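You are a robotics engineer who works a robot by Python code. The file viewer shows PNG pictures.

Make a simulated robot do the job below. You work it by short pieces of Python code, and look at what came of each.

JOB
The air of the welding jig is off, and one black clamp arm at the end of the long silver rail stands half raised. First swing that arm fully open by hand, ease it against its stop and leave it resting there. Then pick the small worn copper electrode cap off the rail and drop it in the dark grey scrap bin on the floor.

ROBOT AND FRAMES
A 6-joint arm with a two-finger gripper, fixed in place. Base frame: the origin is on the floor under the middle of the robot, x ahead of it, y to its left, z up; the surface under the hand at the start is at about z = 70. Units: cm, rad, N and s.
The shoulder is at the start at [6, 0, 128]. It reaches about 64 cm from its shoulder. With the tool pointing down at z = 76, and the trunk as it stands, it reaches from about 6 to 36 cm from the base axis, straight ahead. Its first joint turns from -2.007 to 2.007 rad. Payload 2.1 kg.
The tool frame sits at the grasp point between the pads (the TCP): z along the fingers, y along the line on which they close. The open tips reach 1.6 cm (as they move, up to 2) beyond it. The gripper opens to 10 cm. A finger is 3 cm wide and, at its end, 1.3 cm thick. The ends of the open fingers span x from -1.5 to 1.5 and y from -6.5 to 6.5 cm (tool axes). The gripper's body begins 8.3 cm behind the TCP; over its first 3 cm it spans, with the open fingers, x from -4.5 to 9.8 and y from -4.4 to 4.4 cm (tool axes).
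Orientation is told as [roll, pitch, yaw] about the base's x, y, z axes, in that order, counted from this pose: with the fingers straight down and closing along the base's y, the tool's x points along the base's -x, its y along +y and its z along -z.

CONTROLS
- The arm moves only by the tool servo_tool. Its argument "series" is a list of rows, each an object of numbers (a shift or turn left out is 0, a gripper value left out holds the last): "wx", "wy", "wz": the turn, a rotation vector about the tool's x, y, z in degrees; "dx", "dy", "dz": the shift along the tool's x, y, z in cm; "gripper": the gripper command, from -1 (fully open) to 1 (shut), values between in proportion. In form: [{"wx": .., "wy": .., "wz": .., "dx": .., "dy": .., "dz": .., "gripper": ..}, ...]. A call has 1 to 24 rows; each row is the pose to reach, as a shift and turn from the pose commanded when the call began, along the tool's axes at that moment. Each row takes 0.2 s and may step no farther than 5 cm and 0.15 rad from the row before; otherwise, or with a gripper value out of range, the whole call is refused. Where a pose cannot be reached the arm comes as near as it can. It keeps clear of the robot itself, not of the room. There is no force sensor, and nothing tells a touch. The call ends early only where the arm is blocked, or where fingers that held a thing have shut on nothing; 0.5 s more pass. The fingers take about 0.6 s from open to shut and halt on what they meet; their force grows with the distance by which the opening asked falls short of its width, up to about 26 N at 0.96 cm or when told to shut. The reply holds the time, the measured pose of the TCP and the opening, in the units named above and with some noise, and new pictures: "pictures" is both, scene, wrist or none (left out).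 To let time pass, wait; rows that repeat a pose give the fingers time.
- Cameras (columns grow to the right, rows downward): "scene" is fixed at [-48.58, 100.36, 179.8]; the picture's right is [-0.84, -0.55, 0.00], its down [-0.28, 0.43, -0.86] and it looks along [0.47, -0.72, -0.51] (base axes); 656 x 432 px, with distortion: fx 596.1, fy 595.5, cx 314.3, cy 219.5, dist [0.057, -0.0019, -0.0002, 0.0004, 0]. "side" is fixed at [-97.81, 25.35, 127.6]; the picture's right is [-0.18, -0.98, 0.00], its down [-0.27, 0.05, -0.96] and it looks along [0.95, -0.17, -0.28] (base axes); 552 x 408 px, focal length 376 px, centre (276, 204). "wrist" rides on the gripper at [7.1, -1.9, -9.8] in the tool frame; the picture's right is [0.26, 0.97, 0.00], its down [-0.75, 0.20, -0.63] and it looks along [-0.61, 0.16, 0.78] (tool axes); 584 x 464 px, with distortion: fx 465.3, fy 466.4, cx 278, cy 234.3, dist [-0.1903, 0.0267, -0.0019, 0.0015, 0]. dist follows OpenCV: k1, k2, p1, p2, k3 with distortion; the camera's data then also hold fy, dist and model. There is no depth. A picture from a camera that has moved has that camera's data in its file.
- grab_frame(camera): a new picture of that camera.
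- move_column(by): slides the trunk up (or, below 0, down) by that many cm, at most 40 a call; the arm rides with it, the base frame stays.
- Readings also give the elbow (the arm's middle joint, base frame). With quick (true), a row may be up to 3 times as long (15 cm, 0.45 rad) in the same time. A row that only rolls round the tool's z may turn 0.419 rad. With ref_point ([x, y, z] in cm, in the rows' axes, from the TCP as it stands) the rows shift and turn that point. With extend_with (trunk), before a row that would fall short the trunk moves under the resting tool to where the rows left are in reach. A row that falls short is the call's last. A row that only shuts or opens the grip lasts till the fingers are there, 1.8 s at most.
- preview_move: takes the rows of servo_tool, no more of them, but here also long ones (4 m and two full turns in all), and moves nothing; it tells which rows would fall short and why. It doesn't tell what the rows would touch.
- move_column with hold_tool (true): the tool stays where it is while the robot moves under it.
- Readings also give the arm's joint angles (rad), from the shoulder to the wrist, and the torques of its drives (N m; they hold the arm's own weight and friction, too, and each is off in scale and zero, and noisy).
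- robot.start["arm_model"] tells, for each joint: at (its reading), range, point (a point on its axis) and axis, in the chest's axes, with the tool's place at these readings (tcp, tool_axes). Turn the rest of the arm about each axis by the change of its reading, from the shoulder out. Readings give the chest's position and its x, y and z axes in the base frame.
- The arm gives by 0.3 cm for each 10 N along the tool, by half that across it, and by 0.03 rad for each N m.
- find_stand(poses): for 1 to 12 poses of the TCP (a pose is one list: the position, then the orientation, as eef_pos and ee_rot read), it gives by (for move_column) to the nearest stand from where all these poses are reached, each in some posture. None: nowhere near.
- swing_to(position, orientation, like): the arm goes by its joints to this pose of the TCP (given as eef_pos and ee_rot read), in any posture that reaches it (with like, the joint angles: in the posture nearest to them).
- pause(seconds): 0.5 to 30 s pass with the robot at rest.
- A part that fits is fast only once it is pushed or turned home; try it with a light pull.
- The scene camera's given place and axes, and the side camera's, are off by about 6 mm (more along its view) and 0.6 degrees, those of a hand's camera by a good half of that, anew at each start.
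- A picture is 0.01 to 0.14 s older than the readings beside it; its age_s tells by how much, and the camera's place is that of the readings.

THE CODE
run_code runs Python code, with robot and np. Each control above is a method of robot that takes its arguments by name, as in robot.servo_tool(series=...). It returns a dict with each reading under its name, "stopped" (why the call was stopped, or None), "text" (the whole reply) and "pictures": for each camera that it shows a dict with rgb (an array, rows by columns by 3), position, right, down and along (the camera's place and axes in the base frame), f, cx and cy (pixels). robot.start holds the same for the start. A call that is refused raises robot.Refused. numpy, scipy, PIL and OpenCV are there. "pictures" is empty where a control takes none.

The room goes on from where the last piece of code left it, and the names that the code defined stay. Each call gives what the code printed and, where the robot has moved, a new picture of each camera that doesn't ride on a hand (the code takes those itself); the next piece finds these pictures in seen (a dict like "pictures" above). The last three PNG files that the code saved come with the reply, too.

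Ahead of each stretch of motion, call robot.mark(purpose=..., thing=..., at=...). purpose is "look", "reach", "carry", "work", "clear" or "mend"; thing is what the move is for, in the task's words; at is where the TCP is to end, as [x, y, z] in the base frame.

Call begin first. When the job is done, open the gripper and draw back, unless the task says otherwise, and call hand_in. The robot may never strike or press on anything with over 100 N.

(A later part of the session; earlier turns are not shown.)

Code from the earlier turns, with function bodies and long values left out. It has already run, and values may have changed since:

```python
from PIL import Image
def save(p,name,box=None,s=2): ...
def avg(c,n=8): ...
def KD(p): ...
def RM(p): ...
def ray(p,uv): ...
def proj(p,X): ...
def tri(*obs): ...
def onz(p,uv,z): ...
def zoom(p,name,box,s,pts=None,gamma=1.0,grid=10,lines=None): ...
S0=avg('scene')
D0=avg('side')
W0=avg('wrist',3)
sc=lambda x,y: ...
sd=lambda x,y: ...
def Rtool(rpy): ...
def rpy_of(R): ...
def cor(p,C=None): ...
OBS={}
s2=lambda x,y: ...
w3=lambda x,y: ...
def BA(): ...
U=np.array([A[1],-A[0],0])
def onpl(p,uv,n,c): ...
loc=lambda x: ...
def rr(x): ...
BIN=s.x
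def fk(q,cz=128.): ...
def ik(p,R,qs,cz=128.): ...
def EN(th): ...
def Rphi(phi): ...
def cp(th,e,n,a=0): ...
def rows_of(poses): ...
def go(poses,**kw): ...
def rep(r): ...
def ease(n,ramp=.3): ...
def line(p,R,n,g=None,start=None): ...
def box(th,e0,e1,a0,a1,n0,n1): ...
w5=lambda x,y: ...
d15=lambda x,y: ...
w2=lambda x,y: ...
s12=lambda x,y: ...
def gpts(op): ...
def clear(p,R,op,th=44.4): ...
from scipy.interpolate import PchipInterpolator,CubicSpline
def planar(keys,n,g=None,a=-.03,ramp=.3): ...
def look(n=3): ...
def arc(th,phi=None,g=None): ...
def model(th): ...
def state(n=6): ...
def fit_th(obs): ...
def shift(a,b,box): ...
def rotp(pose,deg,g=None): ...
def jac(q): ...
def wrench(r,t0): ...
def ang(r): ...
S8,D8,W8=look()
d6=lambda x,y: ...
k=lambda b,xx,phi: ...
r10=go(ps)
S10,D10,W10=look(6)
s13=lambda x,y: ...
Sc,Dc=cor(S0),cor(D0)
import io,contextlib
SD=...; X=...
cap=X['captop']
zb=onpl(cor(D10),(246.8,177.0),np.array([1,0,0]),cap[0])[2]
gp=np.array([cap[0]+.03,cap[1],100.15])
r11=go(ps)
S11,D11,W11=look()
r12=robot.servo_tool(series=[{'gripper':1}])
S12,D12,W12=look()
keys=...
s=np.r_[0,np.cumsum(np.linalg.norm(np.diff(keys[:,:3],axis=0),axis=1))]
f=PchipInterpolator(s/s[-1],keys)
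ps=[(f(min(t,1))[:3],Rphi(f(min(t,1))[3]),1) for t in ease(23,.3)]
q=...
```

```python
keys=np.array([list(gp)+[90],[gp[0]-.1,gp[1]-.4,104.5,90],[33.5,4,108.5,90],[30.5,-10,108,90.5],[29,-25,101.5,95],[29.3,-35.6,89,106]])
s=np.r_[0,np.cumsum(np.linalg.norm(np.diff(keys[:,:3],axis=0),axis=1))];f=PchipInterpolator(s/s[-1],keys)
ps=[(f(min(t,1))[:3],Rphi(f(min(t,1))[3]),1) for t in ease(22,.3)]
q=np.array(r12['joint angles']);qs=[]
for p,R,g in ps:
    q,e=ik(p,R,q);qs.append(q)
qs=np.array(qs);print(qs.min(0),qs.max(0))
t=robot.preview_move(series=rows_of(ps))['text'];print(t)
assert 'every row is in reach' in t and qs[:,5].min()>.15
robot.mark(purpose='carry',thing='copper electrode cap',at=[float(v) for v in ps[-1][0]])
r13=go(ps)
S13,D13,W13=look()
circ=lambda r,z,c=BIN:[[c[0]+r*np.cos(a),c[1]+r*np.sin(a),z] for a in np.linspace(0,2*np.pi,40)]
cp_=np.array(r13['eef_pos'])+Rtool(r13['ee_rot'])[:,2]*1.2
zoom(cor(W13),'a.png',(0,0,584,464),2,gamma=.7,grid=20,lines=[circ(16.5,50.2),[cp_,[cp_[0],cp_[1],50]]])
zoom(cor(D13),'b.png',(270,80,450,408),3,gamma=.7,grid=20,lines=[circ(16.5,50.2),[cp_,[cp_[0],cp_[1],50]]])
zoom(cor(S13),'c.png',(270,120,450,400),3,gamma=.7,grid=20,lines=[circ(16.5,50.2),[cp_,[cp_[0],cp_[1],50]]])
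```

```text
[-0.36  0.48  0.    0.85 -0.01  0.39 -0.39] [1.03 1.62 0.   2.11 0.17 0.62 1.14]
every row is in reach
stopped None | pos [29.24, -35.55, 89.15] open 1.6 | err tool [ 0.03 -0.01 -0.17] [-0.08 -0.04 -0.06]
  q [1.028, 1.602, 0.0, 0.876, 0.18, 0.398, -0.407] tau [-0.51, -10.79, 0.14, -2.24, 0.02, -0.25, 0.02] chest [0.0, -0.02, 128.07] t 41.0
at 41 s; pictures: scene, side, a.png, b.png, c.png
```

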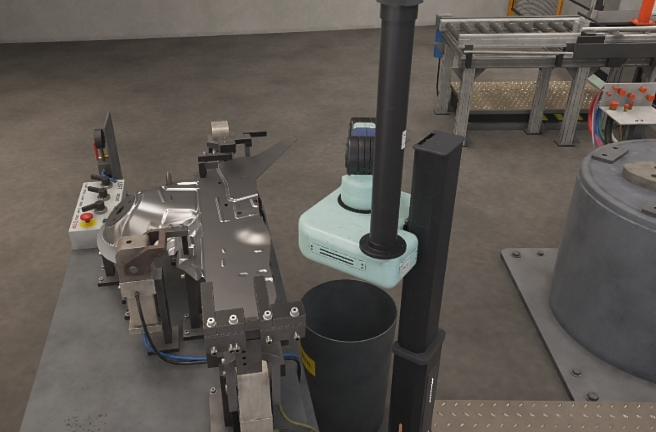

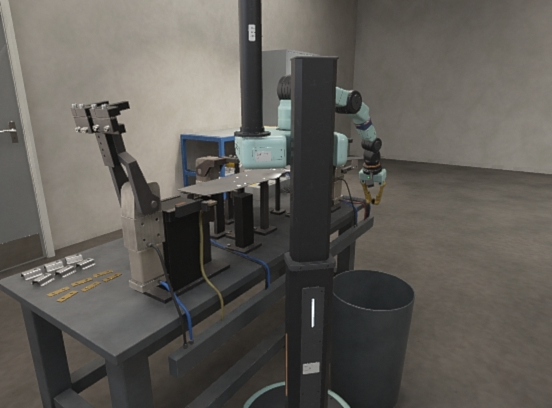

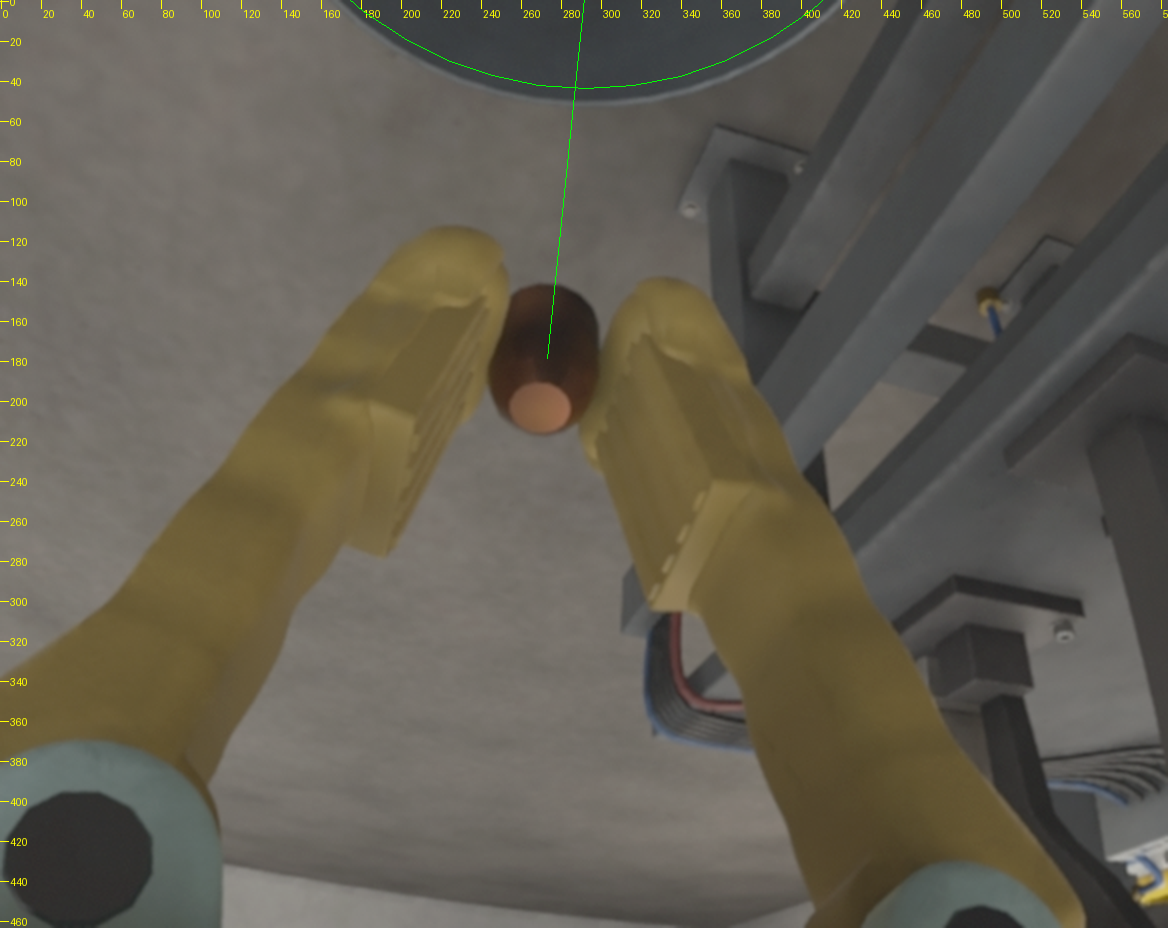

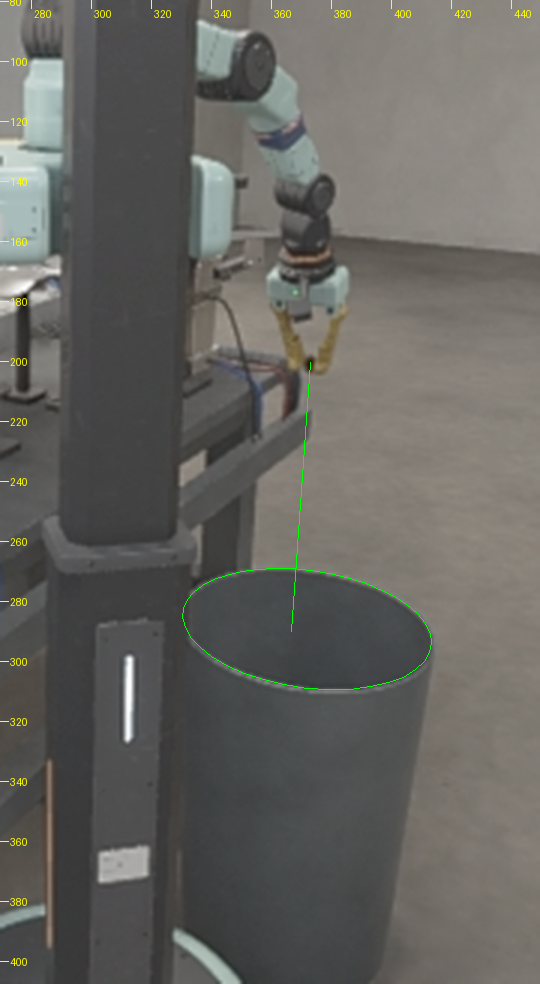

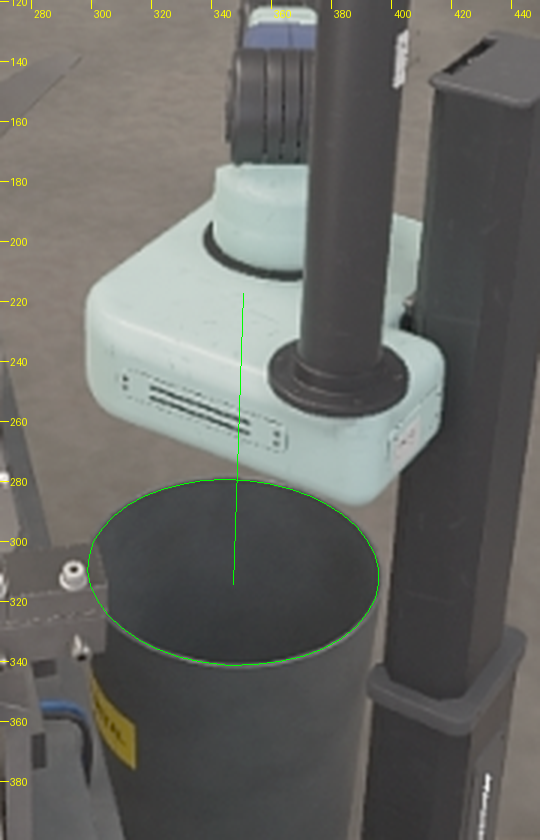

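```python
back=np.array([23.8,-27.2,100.])
ps=line(back,Rphi(72),8,g=-1)
t=robot.preview_move(series=rows_of(ps))['text'];print(t)
robot.mark(purpose='clear',thing='copper electrode cap',at=[float(v) for v in back])
r14=robot.servo_tool(series=[{'gripper':-1}]);rep(r14)
if 'every row is in reach' in t and r14['opening']>6: r15=go(ps)
S15,D15,W15=look(6)
print(shift(D8,D15,(65,100,105,133)))
zoom(cor(W15),'a.png',(0,0,584,464),2,gamma=.6,grid=20)
d=np.abs(S15['rgb'].astype(int)-S0['rgb']).max(2);d2=np.abs(D15['rgb'].astype(int)-D0['rgb']).max(2)
im=np.zeros((432,656+552),np.uint8);im[:,:656]=np.clip(d*5,0,255);im[:408,656:]=np.clip(d2*5,0,255);Image.fromarray(im).save('b.png')
```

```text
every row is in reach
stopped None | pos [29.27, -35.54, 89.11] open 9.96 | err tool [ 0.03  0.02 -0.12] [-0.08 -0.04 -0.06]
  q [1.028, 1.604, 0.0, 0.873, 0.18, 0.4, -0.405] tau [-0.14, -11.09, 0.1, -2.19, 0.05, -0.28, 0.02] chest [0.01, -0.01, 128.07] t 42.3
stopped None | pos [23.69, -27.03, 100.03] open 9.96 | err tool [0.2  0.04 0.03] [ 0.04 -0.18 -0.12]
  q [0.955, 1.257, 0.0, 1.023, -0.059, 1.171, -0.143] tau [0.03, -10.53, 0.06, -1.96, -0.01, 0.45, -0.03] chest [0.02, -0.02, 128.07] t 44.4
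(array([0.02, 0.01], dtype=float32), 0.9981814199268446)
at 44 s; pictures: scene, side, a.png, b.png
```

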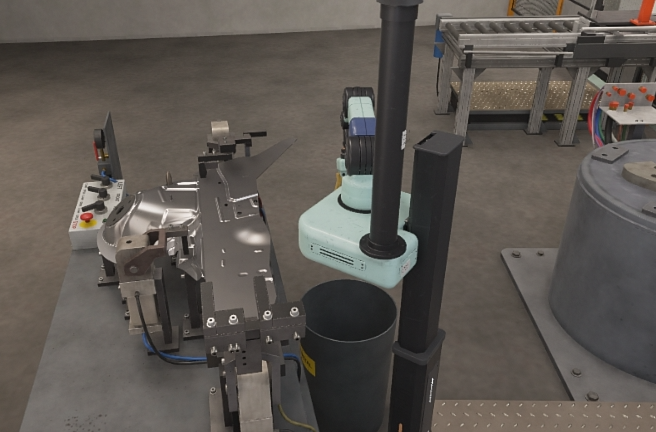

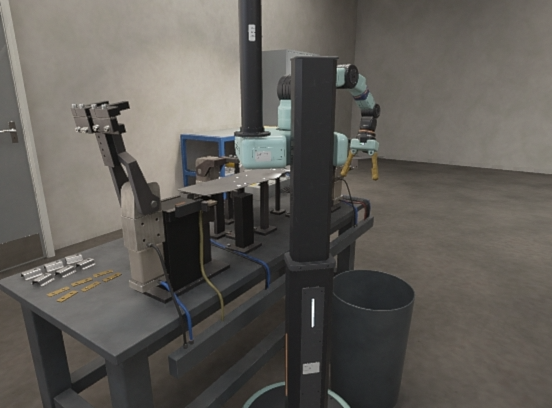

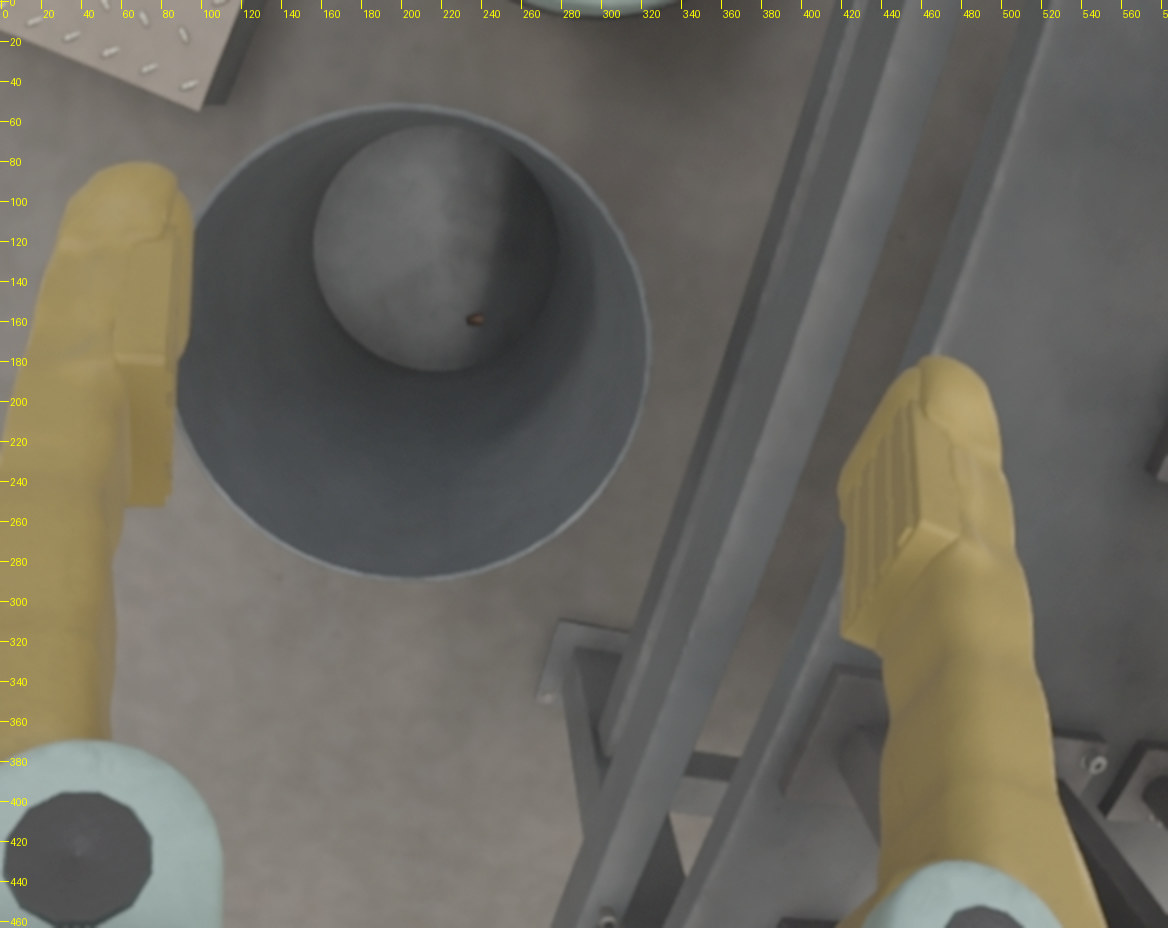

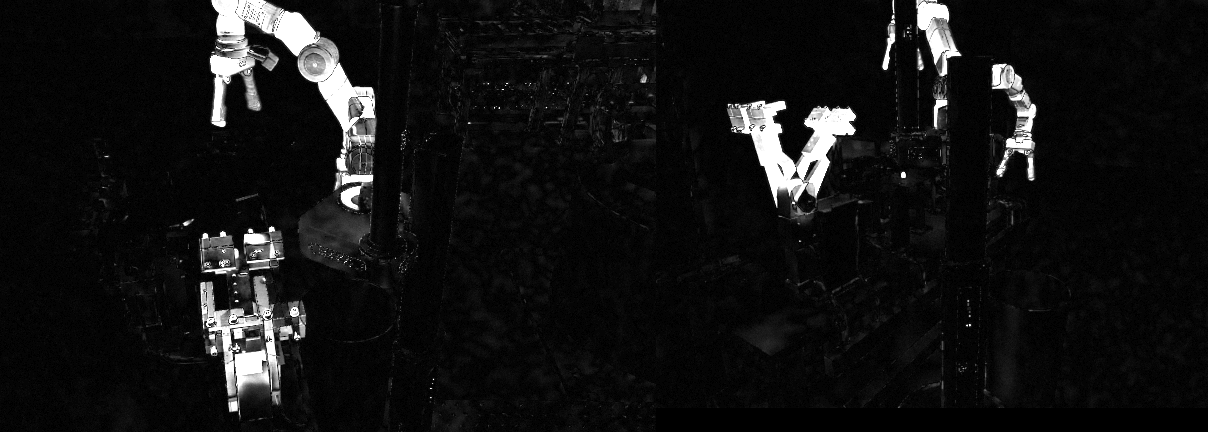

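Request:
hand_in()

```text
Handed in.
```

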